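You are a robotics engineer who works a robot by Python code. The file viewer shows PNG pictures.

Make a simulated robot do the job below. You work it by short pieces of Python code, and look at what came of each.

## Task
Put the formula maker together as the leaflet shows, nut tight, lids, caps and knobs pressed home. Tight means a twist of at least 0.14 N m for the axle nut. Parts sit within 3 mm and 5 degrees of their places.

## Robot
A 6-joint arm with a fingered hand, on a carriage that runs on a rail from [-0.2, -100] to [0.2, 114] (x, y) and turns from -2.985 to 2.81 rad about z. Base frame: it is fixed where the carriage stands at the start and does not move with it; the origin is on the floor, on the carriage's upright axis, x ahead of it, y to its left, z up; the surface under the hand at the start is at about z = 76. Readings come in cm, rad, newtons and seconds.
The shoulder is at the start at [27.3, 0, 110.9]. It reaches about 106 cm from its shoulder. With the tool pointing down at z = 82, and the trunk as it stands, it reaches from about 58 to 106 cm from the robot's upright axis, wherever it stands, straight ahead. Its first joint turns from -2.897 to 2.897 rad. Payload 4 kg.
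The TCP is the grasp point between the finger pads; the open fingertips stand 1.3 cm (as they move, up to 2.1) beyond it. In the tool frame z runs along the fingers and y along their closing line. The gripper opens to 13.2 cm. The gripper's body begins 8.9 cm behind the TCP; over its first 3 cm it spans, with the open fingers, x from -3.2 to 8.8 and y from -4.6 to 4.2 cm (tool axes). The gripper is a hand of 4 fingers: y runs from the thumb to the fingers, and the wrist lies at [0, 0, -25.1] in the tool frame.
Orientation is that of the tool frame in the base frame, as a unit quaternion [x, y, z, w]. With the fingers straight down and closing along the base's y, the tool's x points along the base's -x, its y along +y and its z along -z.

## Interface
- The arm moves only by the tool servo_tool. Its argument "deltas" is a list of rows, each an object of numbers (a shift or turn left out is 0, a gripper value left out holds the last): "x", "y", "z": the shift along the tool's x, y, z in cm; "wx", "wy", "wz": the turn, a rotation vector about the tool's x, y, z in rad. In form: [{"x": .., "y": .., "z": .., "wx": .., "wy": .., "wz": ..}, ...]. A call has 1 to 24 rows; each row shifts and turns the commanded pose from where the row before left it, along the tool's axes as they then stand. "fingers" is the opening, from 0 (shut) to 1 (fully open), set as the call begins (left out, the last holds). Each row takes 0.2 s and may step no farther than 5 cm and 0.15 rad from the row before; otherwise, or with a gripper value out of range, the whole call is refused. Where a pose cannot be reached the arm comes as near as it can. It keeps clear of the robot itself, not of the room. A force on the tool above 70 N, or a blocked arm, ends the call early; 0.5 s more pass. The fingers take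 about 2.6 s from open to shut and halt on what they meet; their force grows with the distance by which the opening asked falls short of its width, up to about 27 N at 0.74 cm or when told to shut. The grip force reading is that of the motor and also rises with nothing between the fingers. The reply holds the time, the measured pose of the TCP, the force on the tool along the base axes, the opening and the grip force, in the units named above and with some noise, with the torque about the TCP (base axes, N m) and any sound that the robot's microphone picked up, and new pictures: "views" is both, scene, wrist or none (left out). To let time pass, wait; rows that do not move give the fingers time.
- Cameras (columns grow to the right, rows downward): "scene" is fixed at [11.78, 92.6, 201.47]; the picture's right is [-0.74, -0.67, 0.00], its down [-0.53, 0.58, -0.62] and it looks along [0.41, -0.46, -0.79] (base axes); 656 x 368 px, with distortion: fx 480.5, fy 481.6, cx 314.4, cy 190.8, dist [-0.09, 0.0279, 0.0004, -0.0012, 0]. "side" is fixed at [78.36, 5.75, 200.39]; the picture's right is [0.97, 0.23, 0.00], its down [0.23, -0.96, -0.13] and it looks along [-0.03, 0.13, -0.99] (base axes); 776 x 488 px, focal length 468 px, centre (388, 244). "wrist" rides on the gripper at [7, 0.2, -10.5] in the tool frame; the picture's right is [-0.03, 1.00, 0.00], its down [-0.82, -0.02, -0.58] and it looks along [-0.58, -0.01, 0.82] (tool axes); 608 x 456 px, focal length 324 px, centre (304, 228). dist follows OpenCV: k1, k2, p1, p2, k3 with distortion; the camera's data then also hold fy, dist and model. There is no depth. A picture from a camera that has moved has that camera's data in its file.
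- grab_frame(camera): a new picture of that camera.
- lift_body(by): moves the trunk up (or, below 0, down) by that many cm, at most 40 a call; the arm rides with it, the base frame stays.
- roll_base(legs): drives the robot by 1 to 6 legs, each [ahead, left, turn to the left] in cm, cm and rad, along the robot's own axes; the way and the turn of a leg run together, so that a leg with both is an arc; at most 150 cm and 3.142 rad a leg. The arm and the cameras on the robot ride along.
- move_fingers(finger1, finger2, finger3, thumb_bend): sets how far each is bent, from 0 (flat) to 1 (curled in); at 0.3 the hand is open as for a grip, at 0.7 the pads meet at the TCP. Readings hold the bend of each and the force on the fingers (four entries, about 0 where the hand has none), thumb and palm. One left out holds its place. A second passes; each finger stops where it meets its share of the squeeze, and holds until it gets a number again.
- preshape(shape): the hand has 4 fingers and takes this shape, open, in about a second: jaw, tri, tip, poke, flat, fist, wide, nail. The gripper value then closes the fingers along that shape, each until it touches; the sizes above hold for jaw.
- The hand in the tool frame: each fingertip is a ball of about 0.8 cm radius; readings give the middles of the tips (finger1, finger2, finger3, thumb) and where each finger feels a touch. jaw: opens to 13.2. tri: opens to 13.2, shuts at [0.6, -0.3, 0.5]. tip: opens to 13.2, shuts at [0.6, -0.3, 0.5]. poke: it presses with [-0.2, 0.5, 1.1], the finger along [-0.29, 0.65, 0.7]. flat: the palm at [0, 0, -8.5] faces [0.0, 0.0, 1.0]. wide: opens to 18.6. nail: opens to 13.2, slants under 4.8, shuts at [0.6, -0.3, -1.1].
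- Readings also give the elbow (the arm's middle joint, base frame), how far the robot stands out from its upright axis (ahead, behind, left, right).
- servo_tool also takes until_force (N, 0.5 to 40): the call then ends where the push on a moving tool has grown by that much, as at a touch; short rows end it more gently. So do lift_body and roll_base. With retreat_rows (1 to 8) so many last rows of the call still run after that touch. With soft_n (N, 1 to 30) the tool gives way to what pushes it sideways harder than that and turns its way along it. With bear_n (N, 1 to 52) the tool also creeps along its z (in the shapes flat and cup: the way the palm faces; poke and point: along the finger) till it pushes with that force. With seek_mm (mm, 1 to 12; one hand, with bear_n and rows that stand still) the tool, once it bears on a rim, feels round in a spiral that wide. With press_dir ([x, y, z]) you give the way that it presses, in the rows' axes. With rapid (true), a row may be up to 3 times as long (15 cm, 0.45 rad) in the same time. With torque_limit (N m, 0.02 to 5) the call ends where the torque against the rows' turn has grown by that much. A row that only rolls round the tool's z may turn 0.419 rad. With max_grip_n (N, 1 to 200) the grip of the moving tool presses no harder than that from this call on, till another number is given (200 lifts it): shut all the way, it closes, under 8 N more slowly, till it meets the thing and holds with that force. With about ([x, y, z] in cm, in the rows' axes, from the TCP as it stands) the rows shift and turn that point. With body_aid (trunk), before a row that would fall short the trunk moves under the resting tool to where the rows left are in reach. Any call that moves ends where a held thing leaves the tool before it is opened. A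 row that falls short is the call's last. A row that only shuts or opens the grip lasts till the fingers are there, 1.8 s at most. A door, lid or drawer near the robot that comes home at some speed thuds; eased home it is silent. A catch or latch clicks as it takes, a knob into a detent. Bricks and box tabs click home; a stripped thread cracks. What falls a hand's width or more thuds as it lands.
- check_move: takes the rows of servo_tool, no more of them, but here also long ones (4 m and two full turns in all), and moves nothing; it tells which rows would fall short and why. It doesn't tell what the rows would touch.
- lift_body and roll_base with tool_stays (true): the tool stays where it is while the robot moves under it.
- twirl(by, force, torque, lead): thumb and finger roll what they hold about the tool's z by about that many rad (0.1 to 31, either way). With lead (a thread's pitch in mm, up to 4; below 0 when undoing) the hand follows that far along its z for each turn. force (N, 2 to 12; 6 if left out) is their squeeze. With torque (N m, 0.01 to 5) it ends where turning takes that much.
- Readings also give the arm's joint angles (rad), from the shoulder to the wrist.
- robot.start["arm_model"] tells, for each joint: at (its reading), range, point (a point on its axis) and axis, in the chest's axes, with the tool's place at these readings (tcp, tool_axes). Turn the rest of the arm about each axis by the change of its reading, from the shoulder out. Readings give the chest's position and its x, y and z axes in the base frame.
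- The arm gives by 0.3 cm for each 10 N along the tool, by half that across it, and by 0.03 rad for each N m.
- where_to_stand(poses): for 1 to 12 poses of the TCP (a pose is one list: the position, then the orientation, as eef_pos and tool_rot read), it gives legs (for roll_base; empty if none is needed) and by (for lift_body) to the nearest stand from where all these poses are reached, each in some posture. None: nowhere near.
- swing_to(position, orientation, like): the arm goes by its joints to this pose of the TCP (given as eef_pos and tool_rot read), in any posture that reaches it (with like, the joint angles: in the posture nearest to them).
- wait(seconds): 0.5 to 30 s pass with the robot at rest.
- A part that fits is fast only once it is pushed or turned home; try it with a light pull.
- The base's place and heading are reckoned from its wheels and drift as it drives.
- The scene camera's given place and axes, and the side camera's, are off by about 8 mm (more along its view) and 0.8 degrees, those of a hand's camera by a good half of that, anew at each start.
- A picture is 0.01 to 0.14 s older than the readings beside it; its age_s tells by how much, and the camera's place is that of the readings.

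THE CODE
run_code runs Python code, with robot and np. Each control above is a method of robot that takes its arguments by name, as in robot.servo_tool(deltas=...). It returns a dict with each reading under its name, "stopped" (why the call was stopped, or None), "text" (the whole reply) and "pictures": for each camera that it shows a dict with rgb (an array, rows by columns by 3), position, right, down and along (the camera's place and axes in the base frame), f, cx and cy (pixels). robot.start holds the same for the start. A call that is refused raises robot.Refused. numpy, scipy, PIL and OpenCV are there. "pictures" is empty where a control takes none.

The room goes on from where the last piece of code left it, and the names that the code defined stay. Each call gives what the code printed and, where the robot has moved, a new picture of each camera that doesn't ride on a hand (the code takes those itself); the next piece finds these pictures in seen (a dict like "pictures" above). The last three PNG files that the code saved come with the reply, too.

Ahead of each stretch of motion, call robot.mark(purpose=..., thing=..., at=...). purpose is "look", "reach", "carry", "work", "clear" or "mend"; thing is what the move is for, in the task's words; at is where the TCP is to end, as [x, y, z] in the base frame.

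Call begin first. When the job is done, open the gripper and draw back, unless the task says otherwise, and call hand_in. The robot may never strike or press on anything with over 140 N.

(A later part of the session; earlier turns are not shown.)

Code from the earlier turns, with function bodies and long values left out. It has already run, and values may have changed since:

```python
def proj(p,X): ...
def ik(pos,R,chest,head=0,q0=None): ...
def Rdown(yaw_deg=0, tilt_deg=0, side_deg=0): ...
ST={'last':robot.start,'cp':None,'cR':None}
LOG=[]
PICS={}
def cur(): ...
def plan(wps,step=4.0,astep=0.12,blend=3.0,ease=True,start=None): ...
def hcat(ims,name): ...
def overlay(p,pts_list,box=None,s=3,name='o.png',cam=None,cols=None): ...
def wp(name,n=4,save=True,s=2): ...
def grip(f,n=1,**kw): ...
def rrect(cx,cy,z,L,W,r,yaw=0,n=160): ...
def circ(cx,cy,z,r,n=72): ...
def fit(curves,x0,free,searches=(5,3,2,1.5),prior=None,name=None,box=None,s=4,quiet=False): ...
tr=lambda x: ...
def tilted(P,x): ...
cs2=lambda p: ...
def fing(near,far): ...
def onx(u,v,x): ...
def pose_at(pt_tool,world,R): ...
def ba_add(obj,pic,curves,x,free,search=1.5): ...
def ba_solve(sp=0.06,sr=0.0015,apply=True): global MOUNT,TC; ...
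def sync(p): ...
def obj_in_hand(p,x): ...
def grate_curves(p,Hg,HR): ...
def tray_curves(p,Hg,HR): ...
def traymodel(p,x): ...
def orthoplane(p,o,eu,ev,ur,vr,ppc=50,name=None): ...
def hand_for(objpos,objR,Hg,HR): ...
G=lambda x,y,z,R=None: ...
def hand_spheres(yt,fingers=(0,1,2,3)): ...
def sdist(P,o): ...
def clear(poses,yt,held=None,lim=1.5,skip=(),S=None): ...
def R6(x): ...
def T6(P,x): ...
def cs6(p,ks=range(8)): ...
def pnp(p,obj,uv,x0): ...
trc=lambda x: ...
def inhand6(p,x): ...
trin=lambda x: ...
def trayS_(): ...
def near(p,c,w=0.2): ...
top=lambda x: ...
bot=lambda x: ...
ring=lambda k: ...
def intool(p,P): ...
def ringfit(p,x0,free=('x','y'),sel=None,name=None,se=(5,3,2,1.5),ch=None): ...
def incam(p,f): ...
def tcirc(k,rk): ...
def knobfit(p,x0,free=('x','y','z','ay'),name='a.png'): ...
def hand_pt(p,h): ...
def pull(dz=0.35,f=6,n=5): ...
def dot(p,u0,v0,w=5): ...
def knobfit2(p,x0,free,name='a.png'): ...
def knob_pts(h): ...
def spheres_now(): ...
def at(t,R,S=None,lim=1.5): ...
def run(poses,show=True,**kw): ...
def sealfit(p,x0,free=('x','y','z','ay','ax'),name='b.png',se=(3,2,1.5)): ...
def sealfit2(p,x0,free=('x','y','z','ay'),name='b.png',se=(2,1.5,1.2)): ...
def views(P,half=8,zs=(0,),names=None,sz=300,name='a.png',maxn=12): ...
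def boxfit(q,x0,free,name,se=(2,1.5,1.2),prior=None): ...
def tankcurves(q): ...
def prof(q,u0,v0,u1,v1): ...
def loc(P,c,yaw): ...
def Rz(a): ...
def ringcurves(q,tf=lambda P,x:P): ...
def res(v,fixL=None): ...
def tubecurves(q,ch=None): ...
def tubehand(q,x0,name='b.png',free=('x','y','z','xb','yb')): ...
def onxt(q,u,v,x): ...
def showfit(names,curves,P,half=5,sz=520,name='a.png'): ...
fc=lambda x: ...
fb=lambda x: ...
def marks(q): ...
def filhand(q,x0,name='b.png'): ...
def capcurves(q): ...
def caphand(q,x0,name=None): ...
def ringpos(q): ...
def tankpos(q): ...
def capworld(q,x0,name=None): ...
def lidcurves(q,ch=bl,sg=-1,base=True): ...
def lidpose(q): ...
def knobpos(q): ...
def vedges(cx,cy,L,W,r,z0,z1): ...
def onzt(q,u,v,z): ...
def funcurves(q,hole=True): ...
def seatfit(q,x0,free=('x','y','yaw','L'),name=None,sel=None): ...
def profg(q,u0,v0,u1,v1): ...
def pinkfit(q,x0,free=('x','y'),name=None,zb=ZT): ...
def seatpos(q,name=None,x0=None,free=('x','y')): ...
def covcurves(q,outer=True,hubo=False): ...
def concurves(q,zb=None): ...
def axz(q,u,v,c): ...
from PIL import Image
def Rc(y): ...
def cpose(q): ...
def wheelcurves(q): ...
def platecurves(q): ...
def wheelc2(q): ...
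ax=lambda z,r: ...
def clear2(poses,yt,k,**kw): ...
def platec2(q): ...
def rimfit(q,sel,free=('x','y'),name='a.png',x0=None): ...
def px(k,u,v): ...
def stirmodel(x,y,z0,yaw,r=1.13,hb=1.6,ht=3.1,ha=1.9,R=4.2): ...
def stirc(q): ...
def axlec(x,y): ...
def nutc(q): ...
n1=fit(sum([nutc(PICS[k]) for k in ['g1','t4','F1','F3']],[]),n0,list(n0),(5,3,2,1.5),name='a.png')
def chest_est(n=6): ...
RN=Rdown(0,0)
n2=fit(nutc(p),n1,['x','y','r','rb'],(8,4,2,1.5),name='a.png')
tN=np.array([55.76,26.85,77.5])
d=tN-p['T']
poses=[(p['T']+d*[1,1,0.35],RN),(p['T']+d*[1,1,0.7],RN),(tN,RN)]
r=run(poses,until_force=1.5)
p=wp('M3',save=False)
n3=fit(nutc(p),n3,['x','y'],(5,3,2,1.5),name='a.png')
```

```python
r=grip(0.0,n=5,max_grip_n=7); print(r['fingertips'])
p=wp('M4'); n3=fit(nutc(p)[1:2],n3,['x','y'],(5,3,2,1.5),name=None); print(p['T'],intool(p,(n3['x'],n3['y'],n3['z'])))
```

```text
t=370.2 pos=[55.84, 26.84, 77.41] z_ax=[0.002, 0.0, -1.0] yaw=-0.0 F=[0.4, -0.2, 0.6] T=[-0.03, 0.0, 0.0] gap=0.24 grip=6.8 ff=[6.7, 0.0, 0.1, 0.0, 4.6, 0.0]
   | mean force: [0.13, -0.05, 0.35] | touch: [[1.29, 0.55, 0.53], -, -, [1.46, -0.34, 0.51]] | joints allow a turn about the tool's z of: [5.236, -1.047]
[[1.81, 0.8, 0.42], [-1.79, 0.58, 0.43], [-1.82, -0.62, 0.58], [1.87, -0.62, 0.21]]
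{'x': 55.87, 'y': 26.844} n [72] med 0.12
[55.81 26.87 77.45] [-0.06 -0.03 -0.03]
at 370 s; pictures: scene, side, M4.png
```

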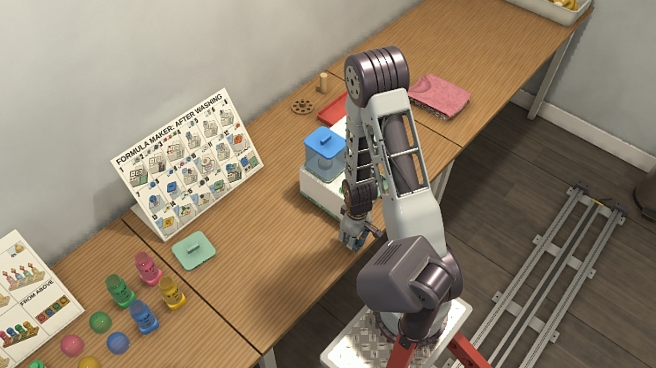

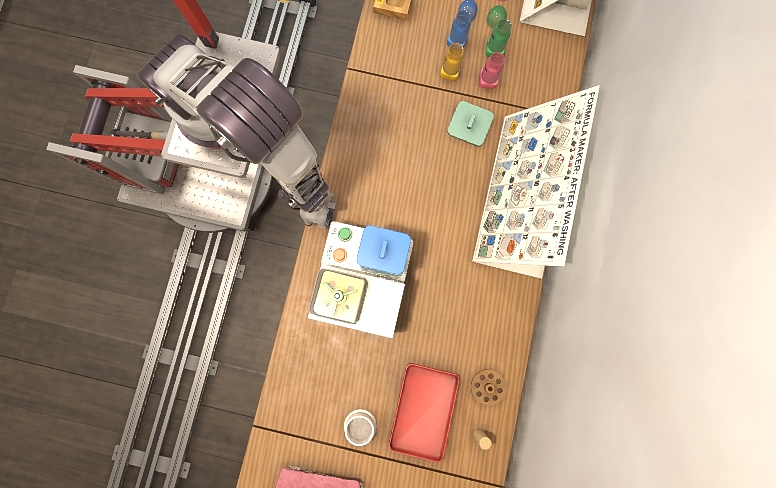

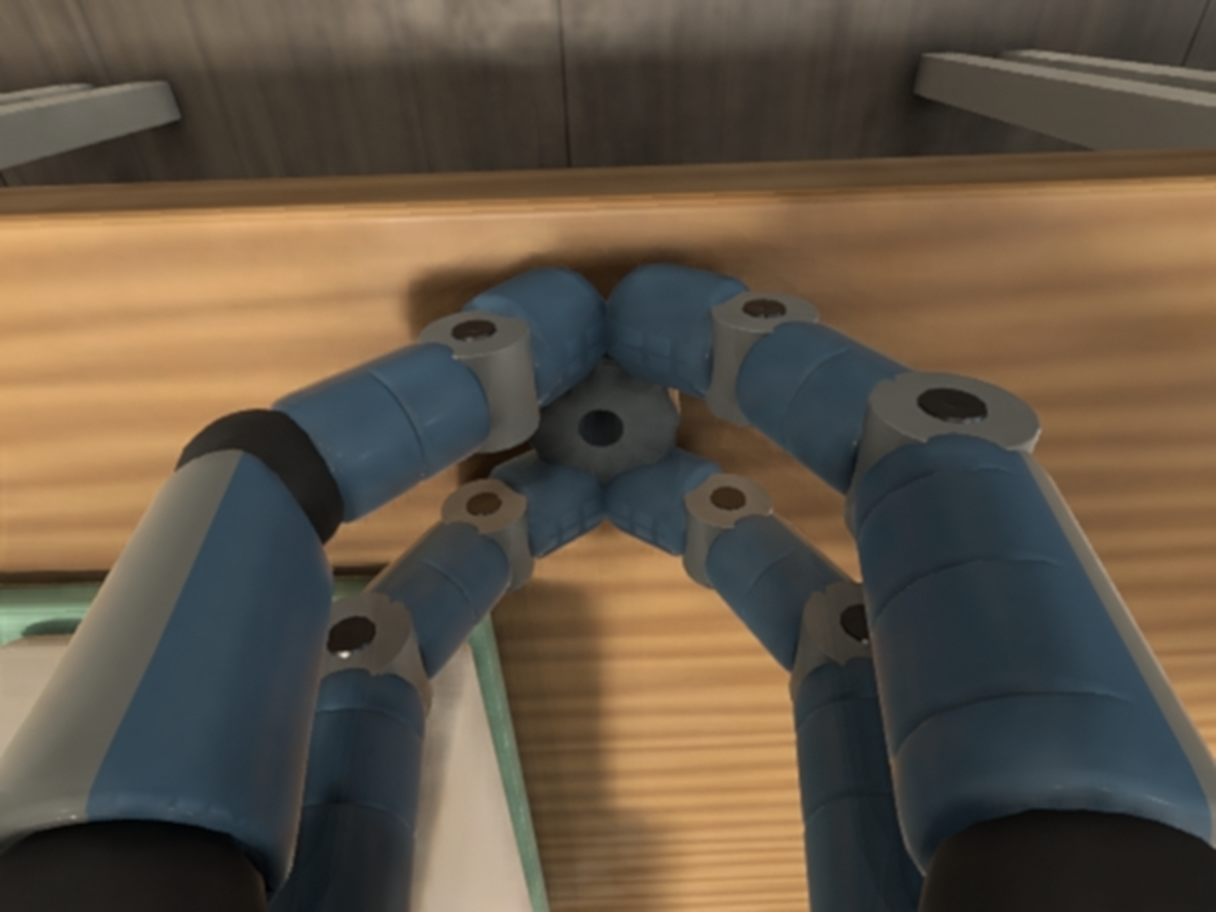

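```python
last=None
for l in LOG:
    if 'finger forces' in l and max(l['finger forces'])>2 and l['finger_gap']<1.3:
        key=tuple(np.round(l['finger forces'][:5],0)>1)
        if key!=last or l['clock']-tl>6: print(l['clock'],l['eef_pos'],l['finger_gap'],l['grip_force'],l['finger forces'],l['fingertips'],l.get('touch'))
        last=key; tl=l['clock']
overlay(p,[circ(n3['x'],n3['y'],77.48,1.44),circ(n3['x'],n3['y'],77.48,0.415)],(230,120,380,290),7,'a.png')
```

```text
146.2 [74.09, 19.13, 91.01] 1.19 9.0 [12.2, 0.1, 0.0, 0.0, 7.9, 0.0] [[1.77, 1.62, 0.33], [-1.86, 0.5, 0.41], [-1.8, -0.61, 0.45], [1.85, -1.65, 0.46]] [[1.92, 1.46, 1.26], None, None, [1.76, -1.09, 0.71]]
191.8 [56.7, 11.2, 84.38] 0.4 4.4 [5.7, 4.1, 5.7, 0.0, 3.6, 0.0] [[1.84, 0.64, 0.54], [-1.87, 0.88, 0.47], [-1.77, -1.14, 0.47], [1.94, -0.81, 0.35]] [[1.43, 0.28, 0.49], [-1.27, 0.59, 0.52], [-1.38, -0.76, 0.52], [1.39, -0.47, 0.43]]
228.1 [88.36, 33.01, 78.5] 0.82 11.0 [9.3, 9.6, 9.2, 0.0, 9.9, 0.0] [[1.91, 1.3, 0.53], [-1.72, 1.06, 0.46], [-1.76, -1.25, 0.48], [1.87, -0.96, 0.53]] [[1.92, 0.69, 0.46], [-1.82, 0.55, 0.5], [-1.81, -0.77, 0.41], [1.83, -0.46, 0.45]]
257.8 [82.57, -16.21, 78.65] 0.25 7.0 [0.0, 7.5, 7.4, 0.1, 0.0, 0.1] [[1.79, 0.58, 0.58], [-1.83, 1.15, 0.64], [-1.77, -1.18, 0.45], [1.89, -0.66, 0.37]] [None, [-1.85, 0.64, 0.55], [-1.93, -0.58, 0.5], None]
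272.3 [70.43, -25.87, 78.29] 0.09 3.9 [5.7, 5.5, 4.2, 0.1, 4.7, 0.0] [[1.72, 0.78, 0.36], [-1.73, 0.78, 0.53], [-1.86, -0.82, 0.51], [1.91, -0.58, 0.48]] [[1.55, 0.42, 0.35], [-1.25, 0.71, 0.5], [-1.33, -0.46, 0.52], [1.5, -0.33, 0.42]]
313.0 [73.34, 43.96, 78.94] 1.04 7.1 [5.2, 0.0, 0.0, 0.0, 5.2, 0.0] [[1.8, 1.87, 0.55], [-1.83, 0.79, 0.57], [-1.8, -0.4, 0.45], [1.76, -1.44, 0.49]] [[1.87, 1.32, 0.48], None, None, [1.74, -0.98, 0.53]]
370.2 [55.84, 26.84, 77.41] 0.24 6.8 [6.7, 0.0, 0.1, 0.0, 4.6, 0.0] [[1.81, 0.8, 0.42], [-1.79, 0.58, 0.43], [-1.82, -0.62, 0.58], [1.87, -0.62, 0.21]] [[1.29, 0.55, 0.53], None, None, [1.46, -0.34, 0.51]]
at 370 s; pictures: a.png
```

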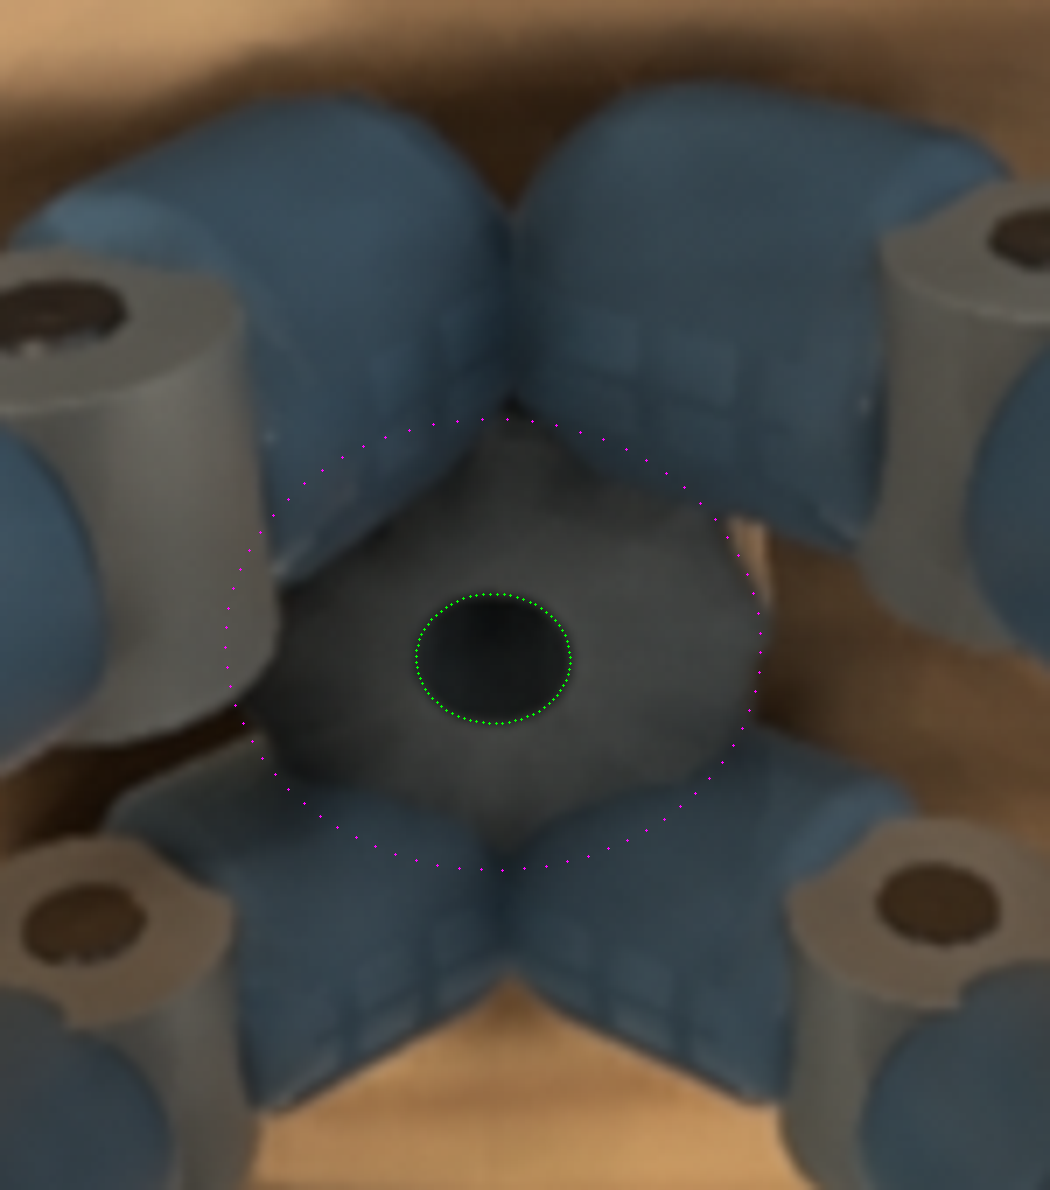

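```python
sync(p); t0,R0=cur()
robot.mark(purpose='carry',thing='axle nut',at=[68.0,6.0,105.3])
r=run([(t0+[0,0,0.5],R0),(t0+[0,0,1.3],R0)]); print(r['fingertips'])
p=wp('M5',save=False); n5=fit(nutc(p)[1:2],dict(n3,z=p['T'][2]+0.03),['x','y'],(5,3,2,1.5),name=None); print(p['T'],intool(p,(n5['x'],n5['y'],n5['z'])))
overlay(p,[circ(n5['x'],n5['y'],n5['z'],1.44),circ(n5['x'],n5['y'],n5['z'],0.415)],(230,120,380,290),7,'a.png')
```

```text
t=371.0 pos=[55.69, 26.93, 78.79] z_ax=[0.002, 0.0, -1.0] yaw=-0.0 F=[-0.6, 0.2, -0.7] T=[0.01, 0.01, 0.0] gap=0.24 grip=6.7 ff=[6.7, 0.0, 0.0, 0.0, 4.7, 0.0]
   | touch: [[1.39, 0.52, 0.51], -, -, [1.53, -0.3, 0.48]] | joints allow a turn about the tool's z of: [5.411, -1.222]
[[1.81, 0.8, 0.42], [-1.79, 0.58, 0.43], [-1.82, -0.62, 0.58], [1.87, -0.62, 0.21]]
{'x': 55.762, 'y': 26.952} n [72] med 0.12
[55.7  26.98 78.72] [-0.06 -0.03 -0.03]
at 371 s; pictures: scene, side, a.png
```

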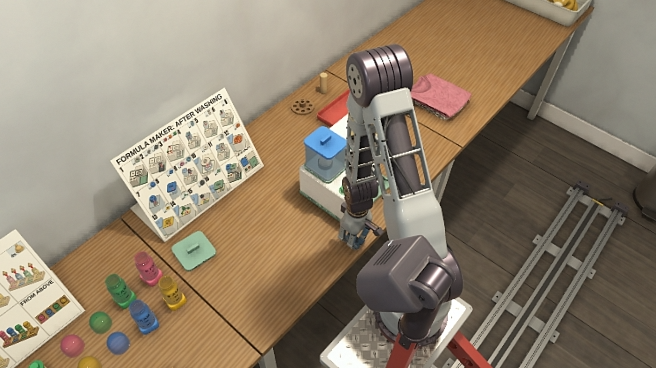

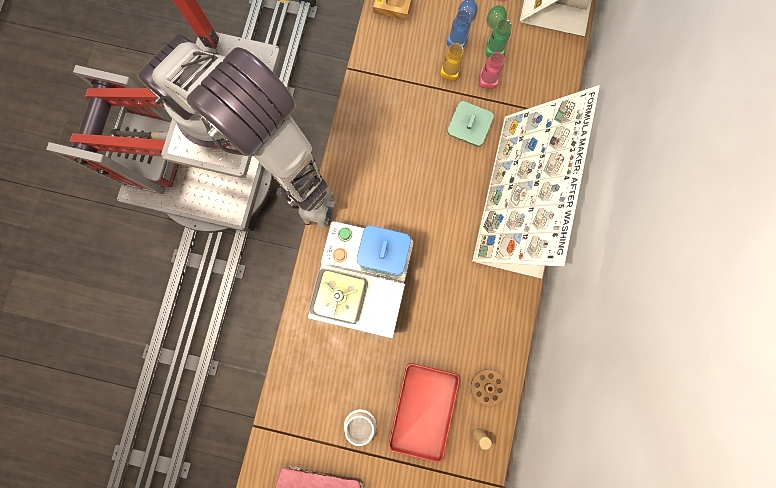

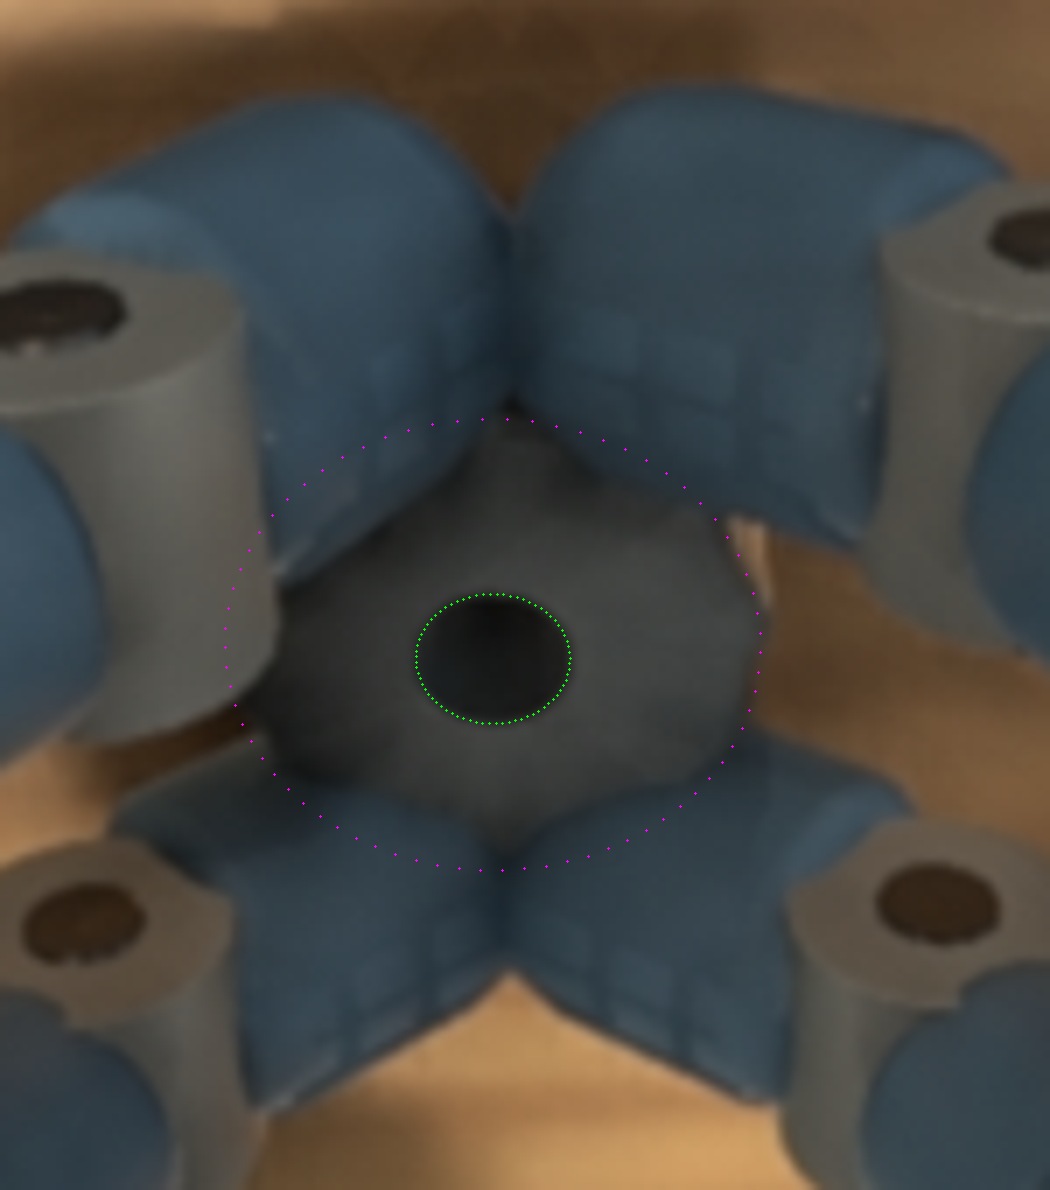

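```python
Hg=np.array([-0.03,-0.03,1.22]); 
sync(p); t0,R0=cur()
for yw in (34,38,40): print(yw,ik((68,6,105.3),Rdown(yw),np.array(ST['last']['chest position']))[0])
RH=Rdown(36); tH=np.array([68.02,5.98,106.0])-RH@Hg
poses=plan([(t0+[0,0,14],Rdown(3)),((57.5,21,108),Rdown(18)),(tH+[-2,3,4.5],Rdown(34)),(tH,RH)],step=[4,4,4,2.5],blend=[4,8,3])
c=clear2(poses,0.8,0,lim=0.9); assert not c
r=run(poses)
p=wp('M6')
```

```text
34 [ 0.72  0.42  0.    1.74 -0.    0.98 -2.89]
38 [ 0.72  0.42  0.    1.74 -0.    0.98 -2.96]
40 [ 0.72  0.42  0.    1.74 -0.    0.98 -2.99]
clearance 14 rows {}
t=374.5 pos=[68.16, 5.92, 106.97] z_ax=[-0.006, 0.004, -1.0] yaw=36.1 F=[0.1, -0.2, 0.0] T=[-0.01, -0.04, 0.03] gap=0.21 grip=6.7 ff=[7.3, 0.1, 11.3, 0.0, 3.2, 0.0]
   | touch: [[1.28, 0.54, 0.63], -, [-1.59, -0.3, 0.68], [1.33, -0.41, 0.52]] | joints allow a turn about the tool's z of: [5.934, 0.0]
at 374 s; pictures: scene, side, M6.png
```

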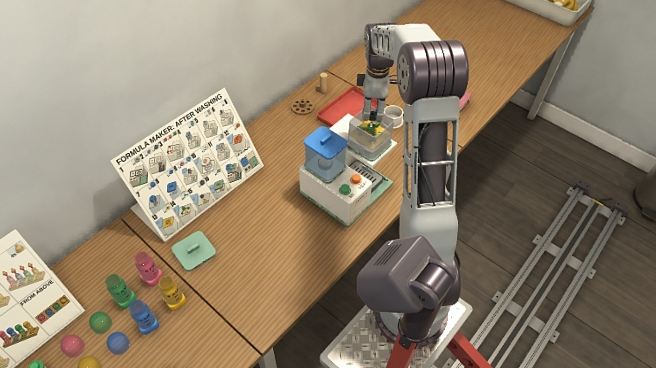

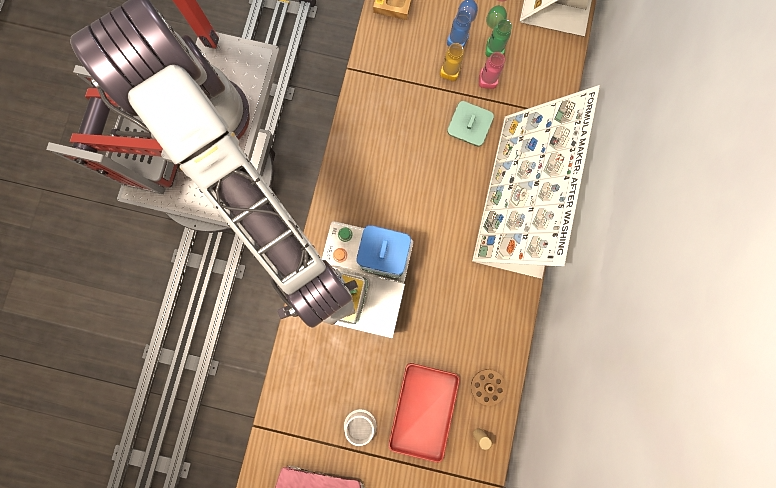

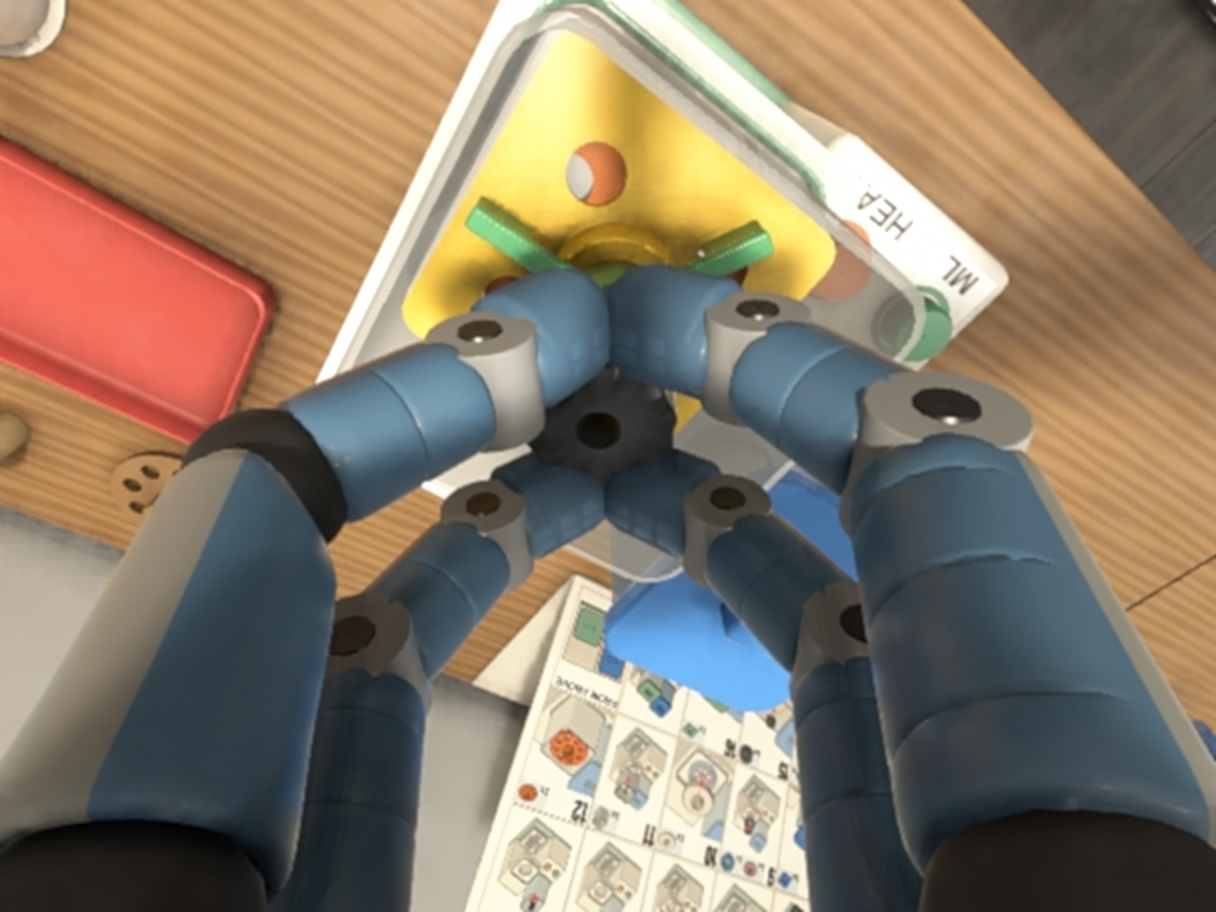

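```python
print(r['fingertips'])
n6=fit(nutc(p)[1:2],dict(n3,x=p['T'][0],y=p['T'][1],z=p['T'][2]+0.03),['x','y'],(6,3,2,1.5),name=None); print(p['T'],intool(p,(n6['x'],n6['y'],n6['z'])))
def rimin(q,x0,sel,free=('x','y')):
    return fit([dict(p=q,f=lambda x:rrect(x['x'],x['y'],x['z'],9.61,9.61,1.05,x['yaw']),sign=1,thr=3,sel=sel),dict(p=q,f=lambda x:rrect(x['x'],x['y'],x['z'],10.05,10.05,1.27,x['yaw']),sign=-1,thr=3,sel=sel)],x0,list(free),(4,3,2,1.5))
def unocc(q):
    def s(P,x):
        uv=proj(q,P); return uv[:,1]<np.interp(uv[:,0],[150,230,300,400,470],[185,140,125,145,180])
    return s
cc=rimin(p,dict(x=68.02,y=5.98,z=104.73,yaw=0),unocc(p),('x','y','yaw'))
L=[rrect(cc['x'],cc['y'],104.73,10.05,10.05,1.27,cc['yaw']),rrect(cc['x'],cc['y'],104.73,9.61,9.61,1.05,cc['yaw']),circ(cc['x'],cc['y'],101.08,1.7),circ(cc['x'],cc['y'],102.8,1.155),circ(n6['x'],n6['y'],n6['z'],1.44),circ(n6['x'],n6['y'],n6['z'],0.415)]
overlay(p,L,(150,0,480,300),4.5,'a.png')
A=Image.fromarray(np.clip((PICS['M5']['rgb'][165:255,255:350]/255.)**0.6*255,0,255).astype(np.uint8)).resize((855,810),Image.LANCZOS)
B=Image.fromarray(np.clip((p['rgb'][165:255,255:350]/255.)**0.6*255,0,255).astype(np.uint8)).resize((855,810),Image.LANCZOS)
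hcat([A,B],'b.png')
```

```text
[[1.76, 0.75, 0.23], [-1.79, 0.58, 0.43], [-1.82, -0.62, 0.58], [1.97, -0.5, 0.31]]
{'x': 68.305, 'y': 5.931} n [72] med 0.12
[ 68.17   5.93 106.94] [-0.11 -0.08 -0.03]
{'x': 68.085, 'y': 5.941, 'yaw': -0.124} n [27, 60] med 0.17
at 374 s; pictures: a.png, b.png
```

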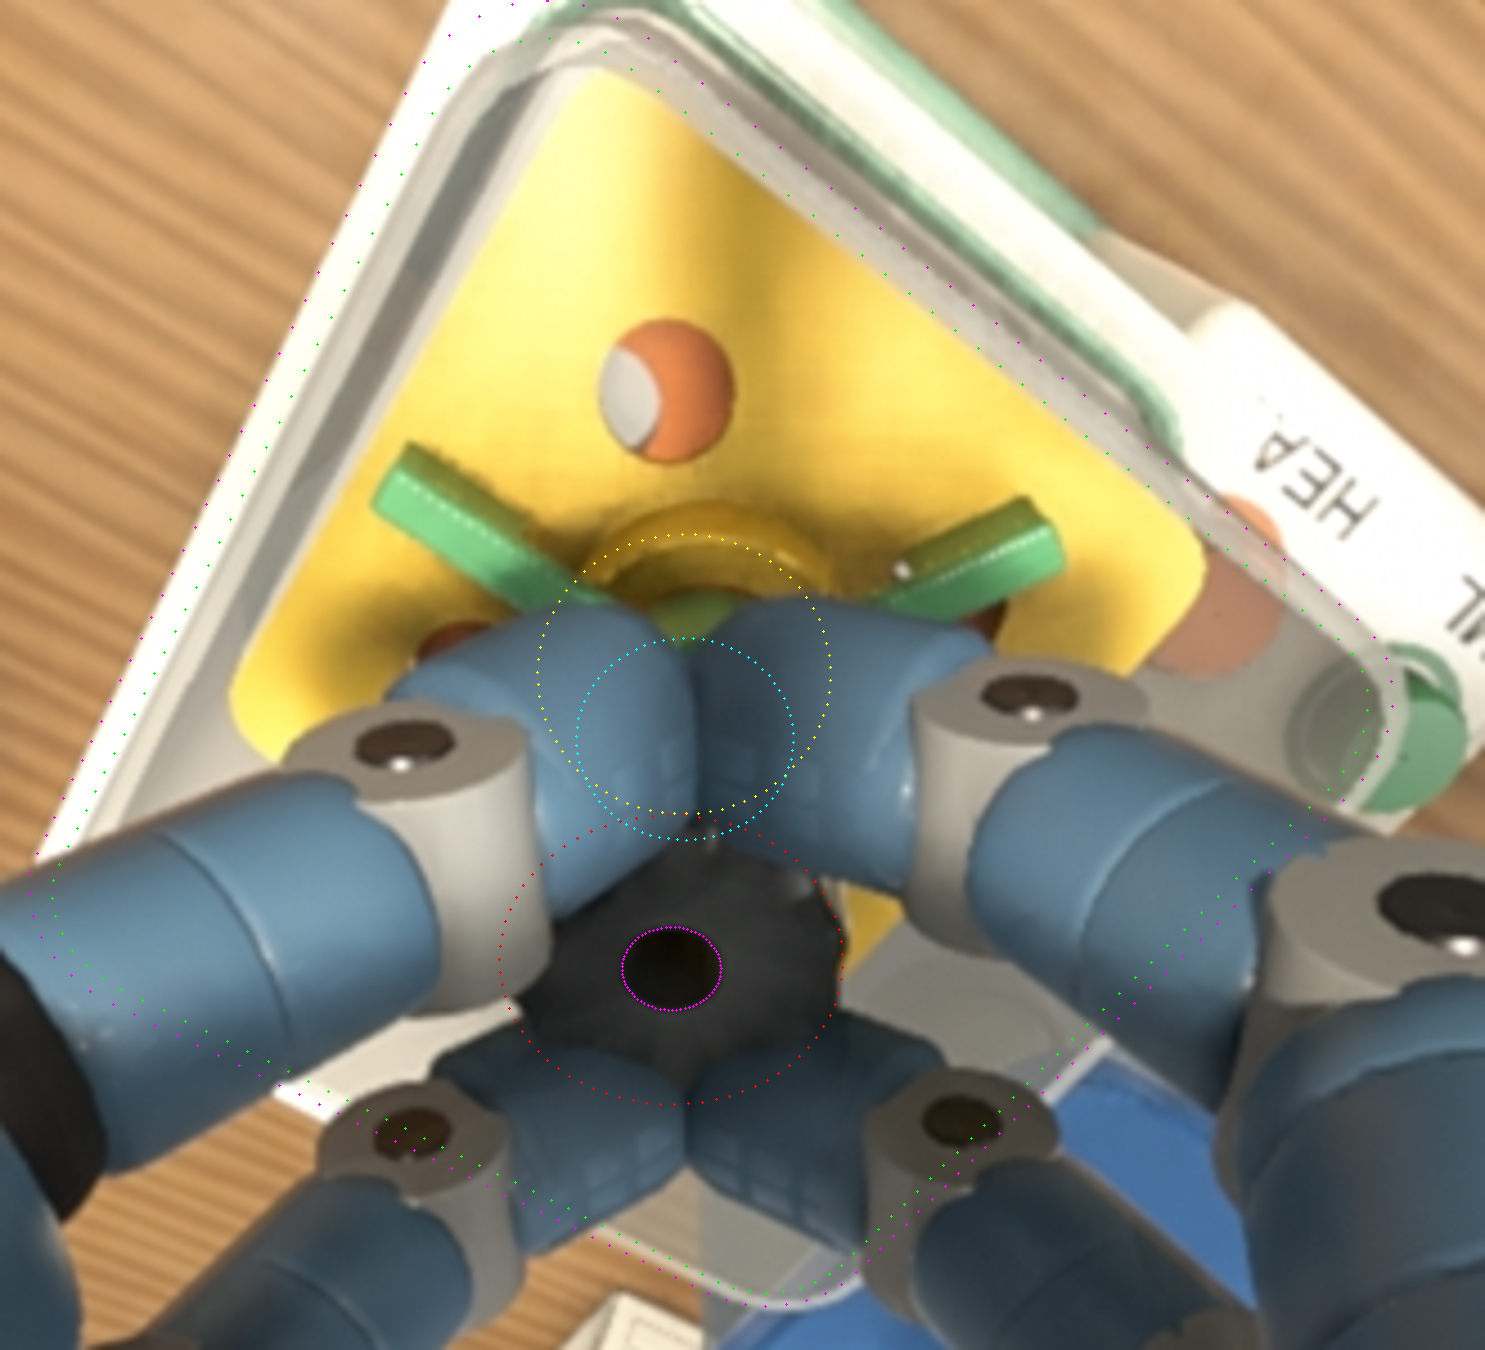

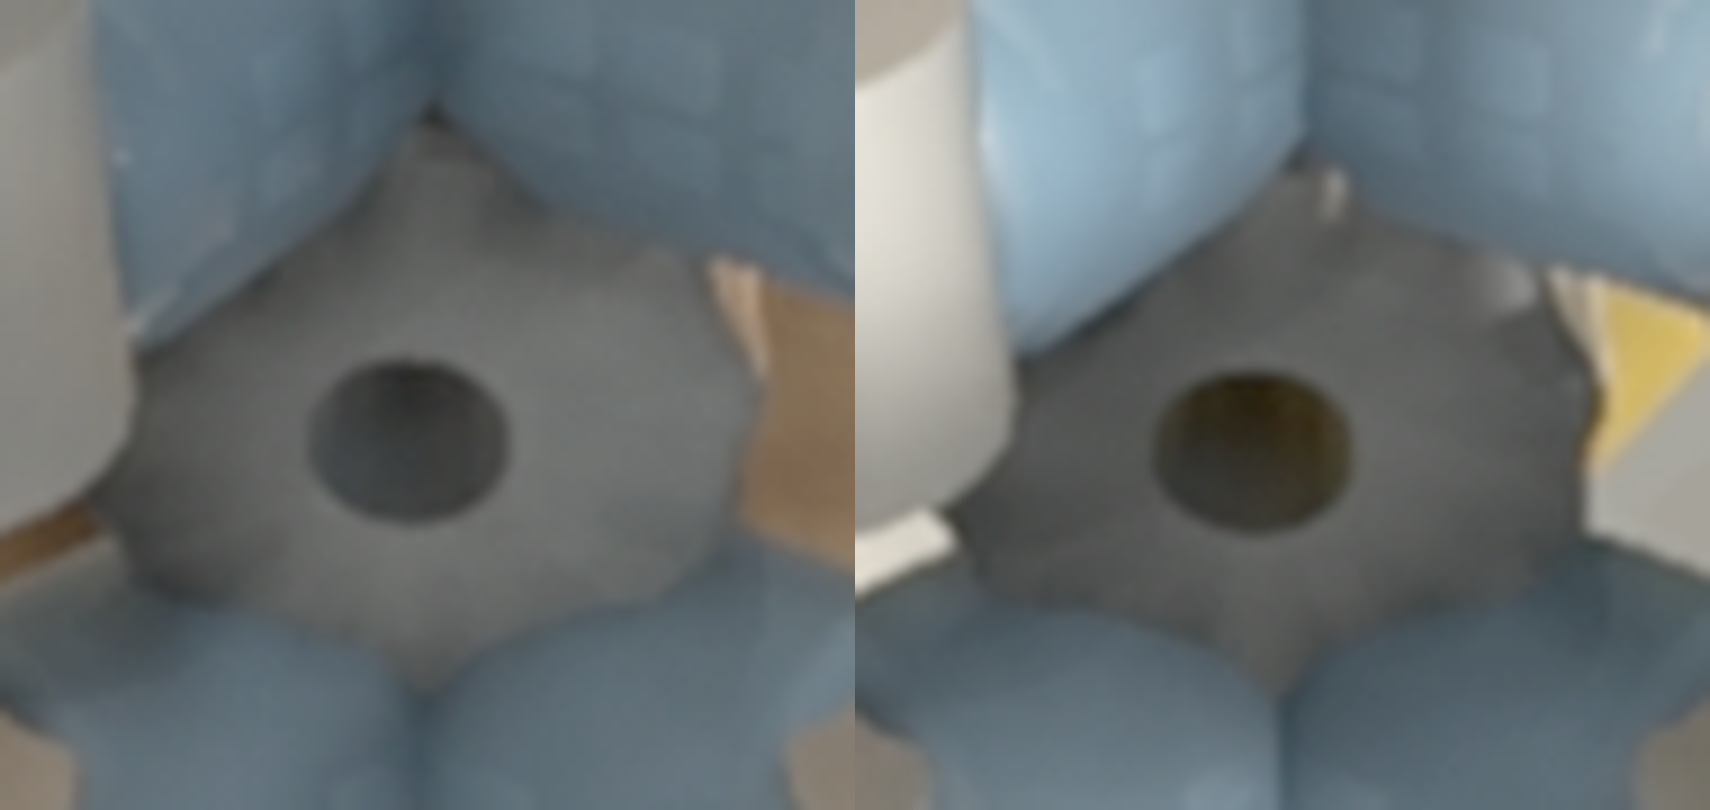

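```python
u=unocc(p)
cs=[dict(p=p,f=lambda x:rrect(x['x'],x['y'],x['z'],10.05,10.05,1.27,x['yaw']),sign=1,thr=3,sel=lambda P,x:u(P,x)&(P[:,1]<x['y']-4.9)),
    dict(p=p,f=lambda x:rrect(x['x'],x['y'],x['z'],9.61,9.61,1.05,x['yaw']),sign=1,thr=3,sel=lambda P,x:u(P,x)&((P[:,1]<x['y']-4.7)|(P[:,1]>x['y']+2))),
    dict(p=p,f=lambda x:rrect(x['x'],x['y'],x['z'],10.05,10.05,1.27,x['yaw']),sign=-1,thr=3,sel=lambda P,x:(P[:,0]>x['x']+3.5)&(P[:,1]>x['y']+3.3)|((P[:,0]<x['x']-3.8)&(P[:,1]>x['y']+3.3)))]
cc=fit(cs,dict(x=68.15,y=6.25,z=104.73,yaw=0),['x','y','yaw'],(3,2,1.5))
yp=fit([dict(p=p,f=lambda x:rrect(x['x'],x['y'],99.56,9.19,9.19,0.86,x['yaw']),chan=[0.5,0.5,-1],sign=-1,thr=6,sel=u)],dict(x=68.15,y=6.25,yaw=-1.7),['x','y','yaw'],(4,3,2,1.5))
L=[rrect(cc['x'],cc['y'],104.73,10.05,10.05,1.27,cc['yaw']),rrect(cc['x'],cc['y'],104.73,9.61,9.61,1.05,cc['yaw']),circ(cc['x'],cc['y'],101.08,1.7),circ(cc['x'],cc['y'],101.1,1.155),rrect(yp['x'],yp['y'],99.56,9.19,9.19,0.86,yp['yaw'])]+stirmodel(cc['x'],cc['y'],100.08,30,r=1.155,hb=1.05,ht=2.72,ha=1.48,R=4.1)[3:]
overlay(p,L,(150,0,480,300),5,'a.png')
```

```text
{'x': 68.122, 'y': 6.219, 'yaw': 0.031} n [29, 41, 13] med 0.25
{'x': 68.062, 'y': 6.253, 'yaw': -1.65} n [68] med 0.16
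at 374 s; pictures: a.png
```

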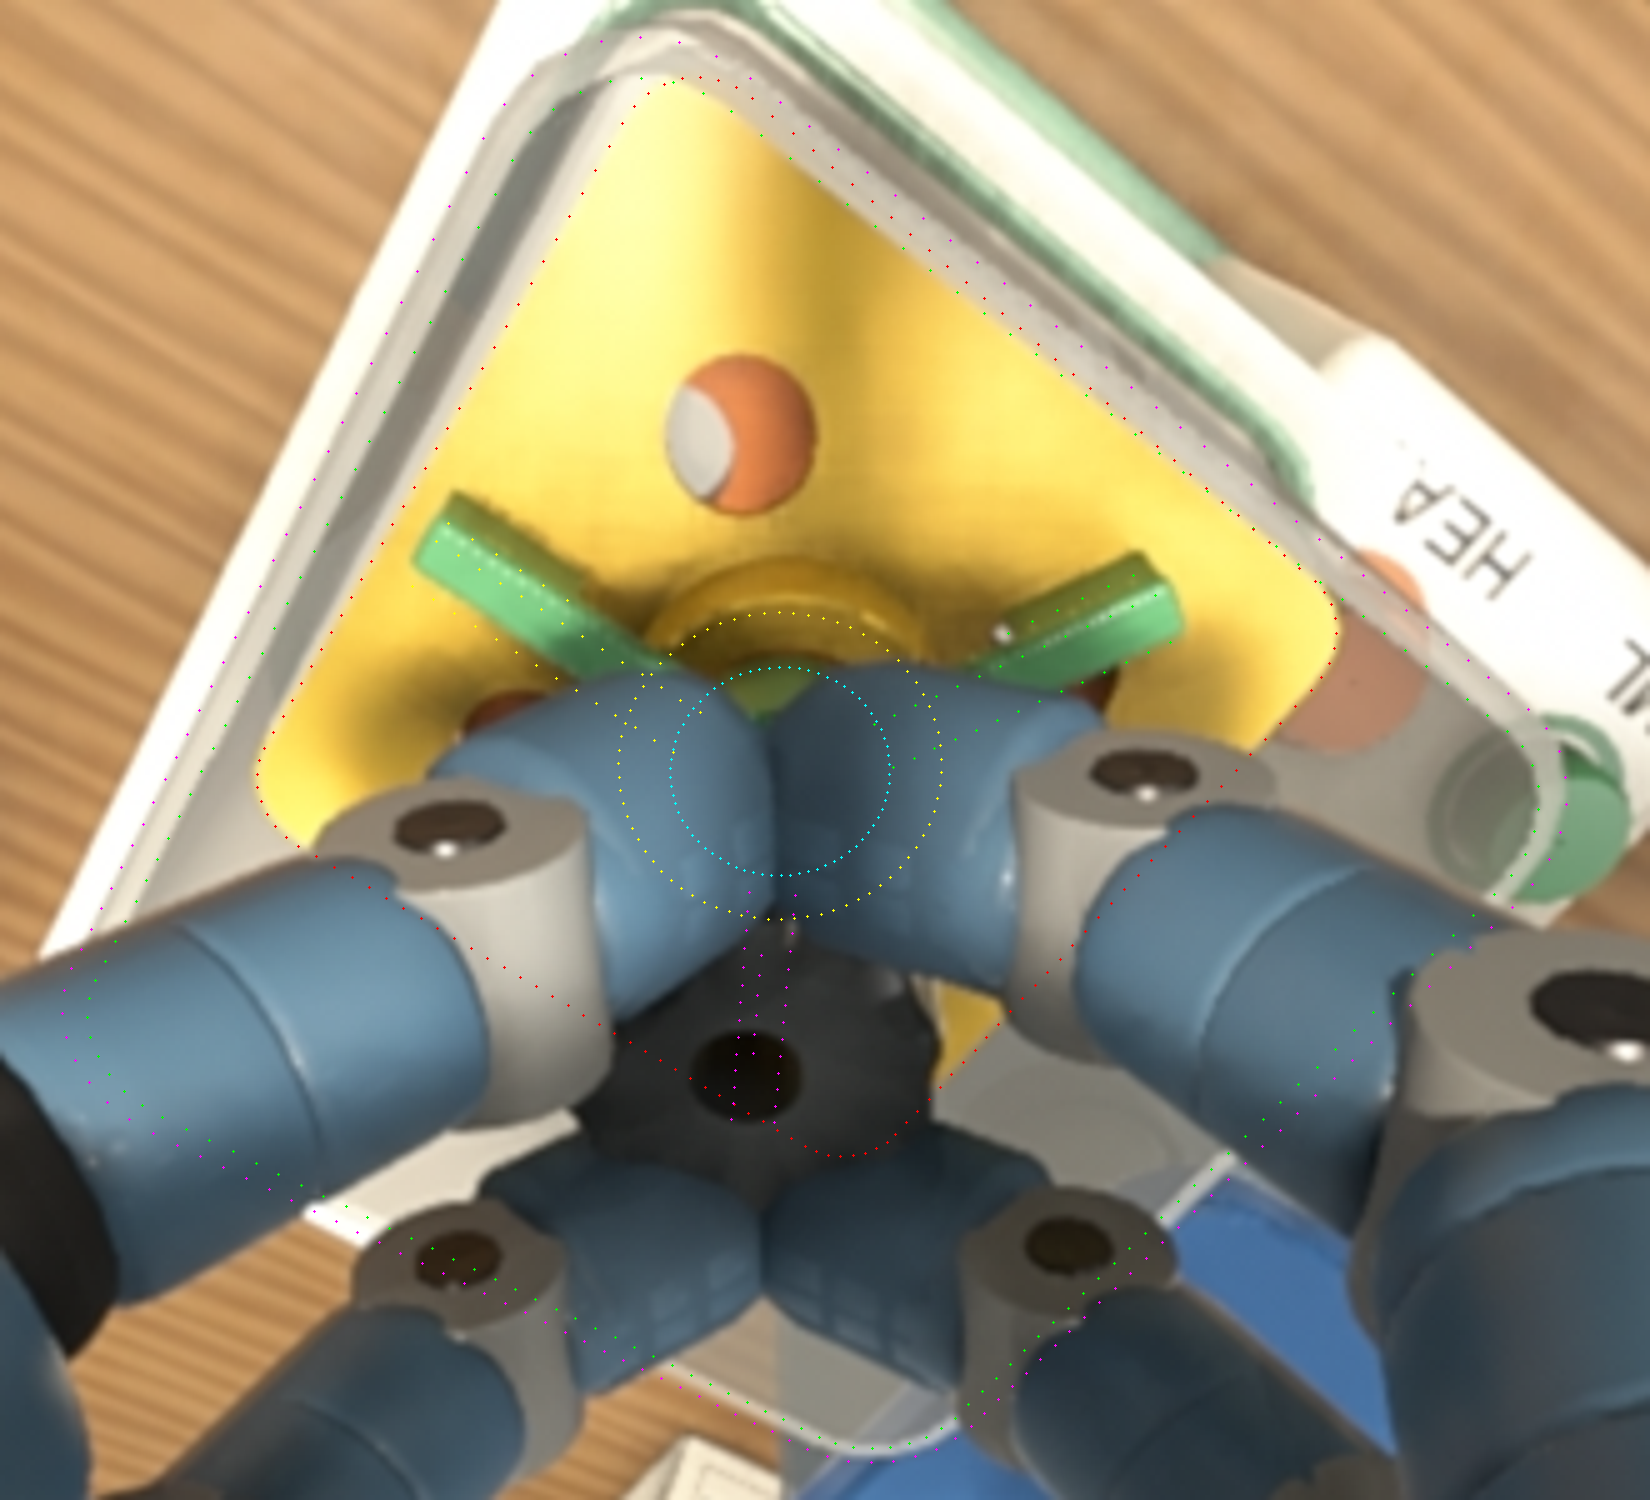

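```python
cs2=cs[:2]+[dict(p=p,f=lambda x:rrect(x['x'],x['y'],x['z'],10.05,10.05,1.27,x['yaw'],n=320),sign=-1,thr=3,sel=lambda P,x:(P[:,0]>x['x']+3.5)&(P[:,1]>x['y']+3.0)|((P[:,0]<x['x']-3.8)&(P[:,1]>x['y']+3.3)))]
cc2=fit(cs2,cc,['x','y','z'],(3,2,1.5))
print(proj(p,np.array([[cc['x']+4.65,cc['y']+4.65,104.73],[cc2['x']+4.65,cc2['y']+4.65,cc2['z']]])), 150+872/5,1452/5)
yh=fit([dict(p=p,f=lambda x:circ(x['x'],x['y'],99.56,1.72,144),sel=near(p,1,0.7),sign=1,thr=2)],dict(x=68.06,y=6.25),['x','y'],(3,2,1.5))
overlay(p,[rrect(cc2['x'],cc2['y'],cc2['z'],10.05,10.05,1.27,0),rrect(cc2['x'],cc2['y'],cc2['z'],9.61,9.61,1.05,0)],(150,0,480,300),5,'a.png')
```

```text
{'x': 68.114, 'y': 6.215, 'z': 104.635} n [29, 41, 35] med 0.22
[[328.67 292.22]
 [328.56 290.85]] 324.4 290.4
{'x': 67.975, 'y': 6.202} n [28] med 0.16
at 374 s; pictures: a.png
```

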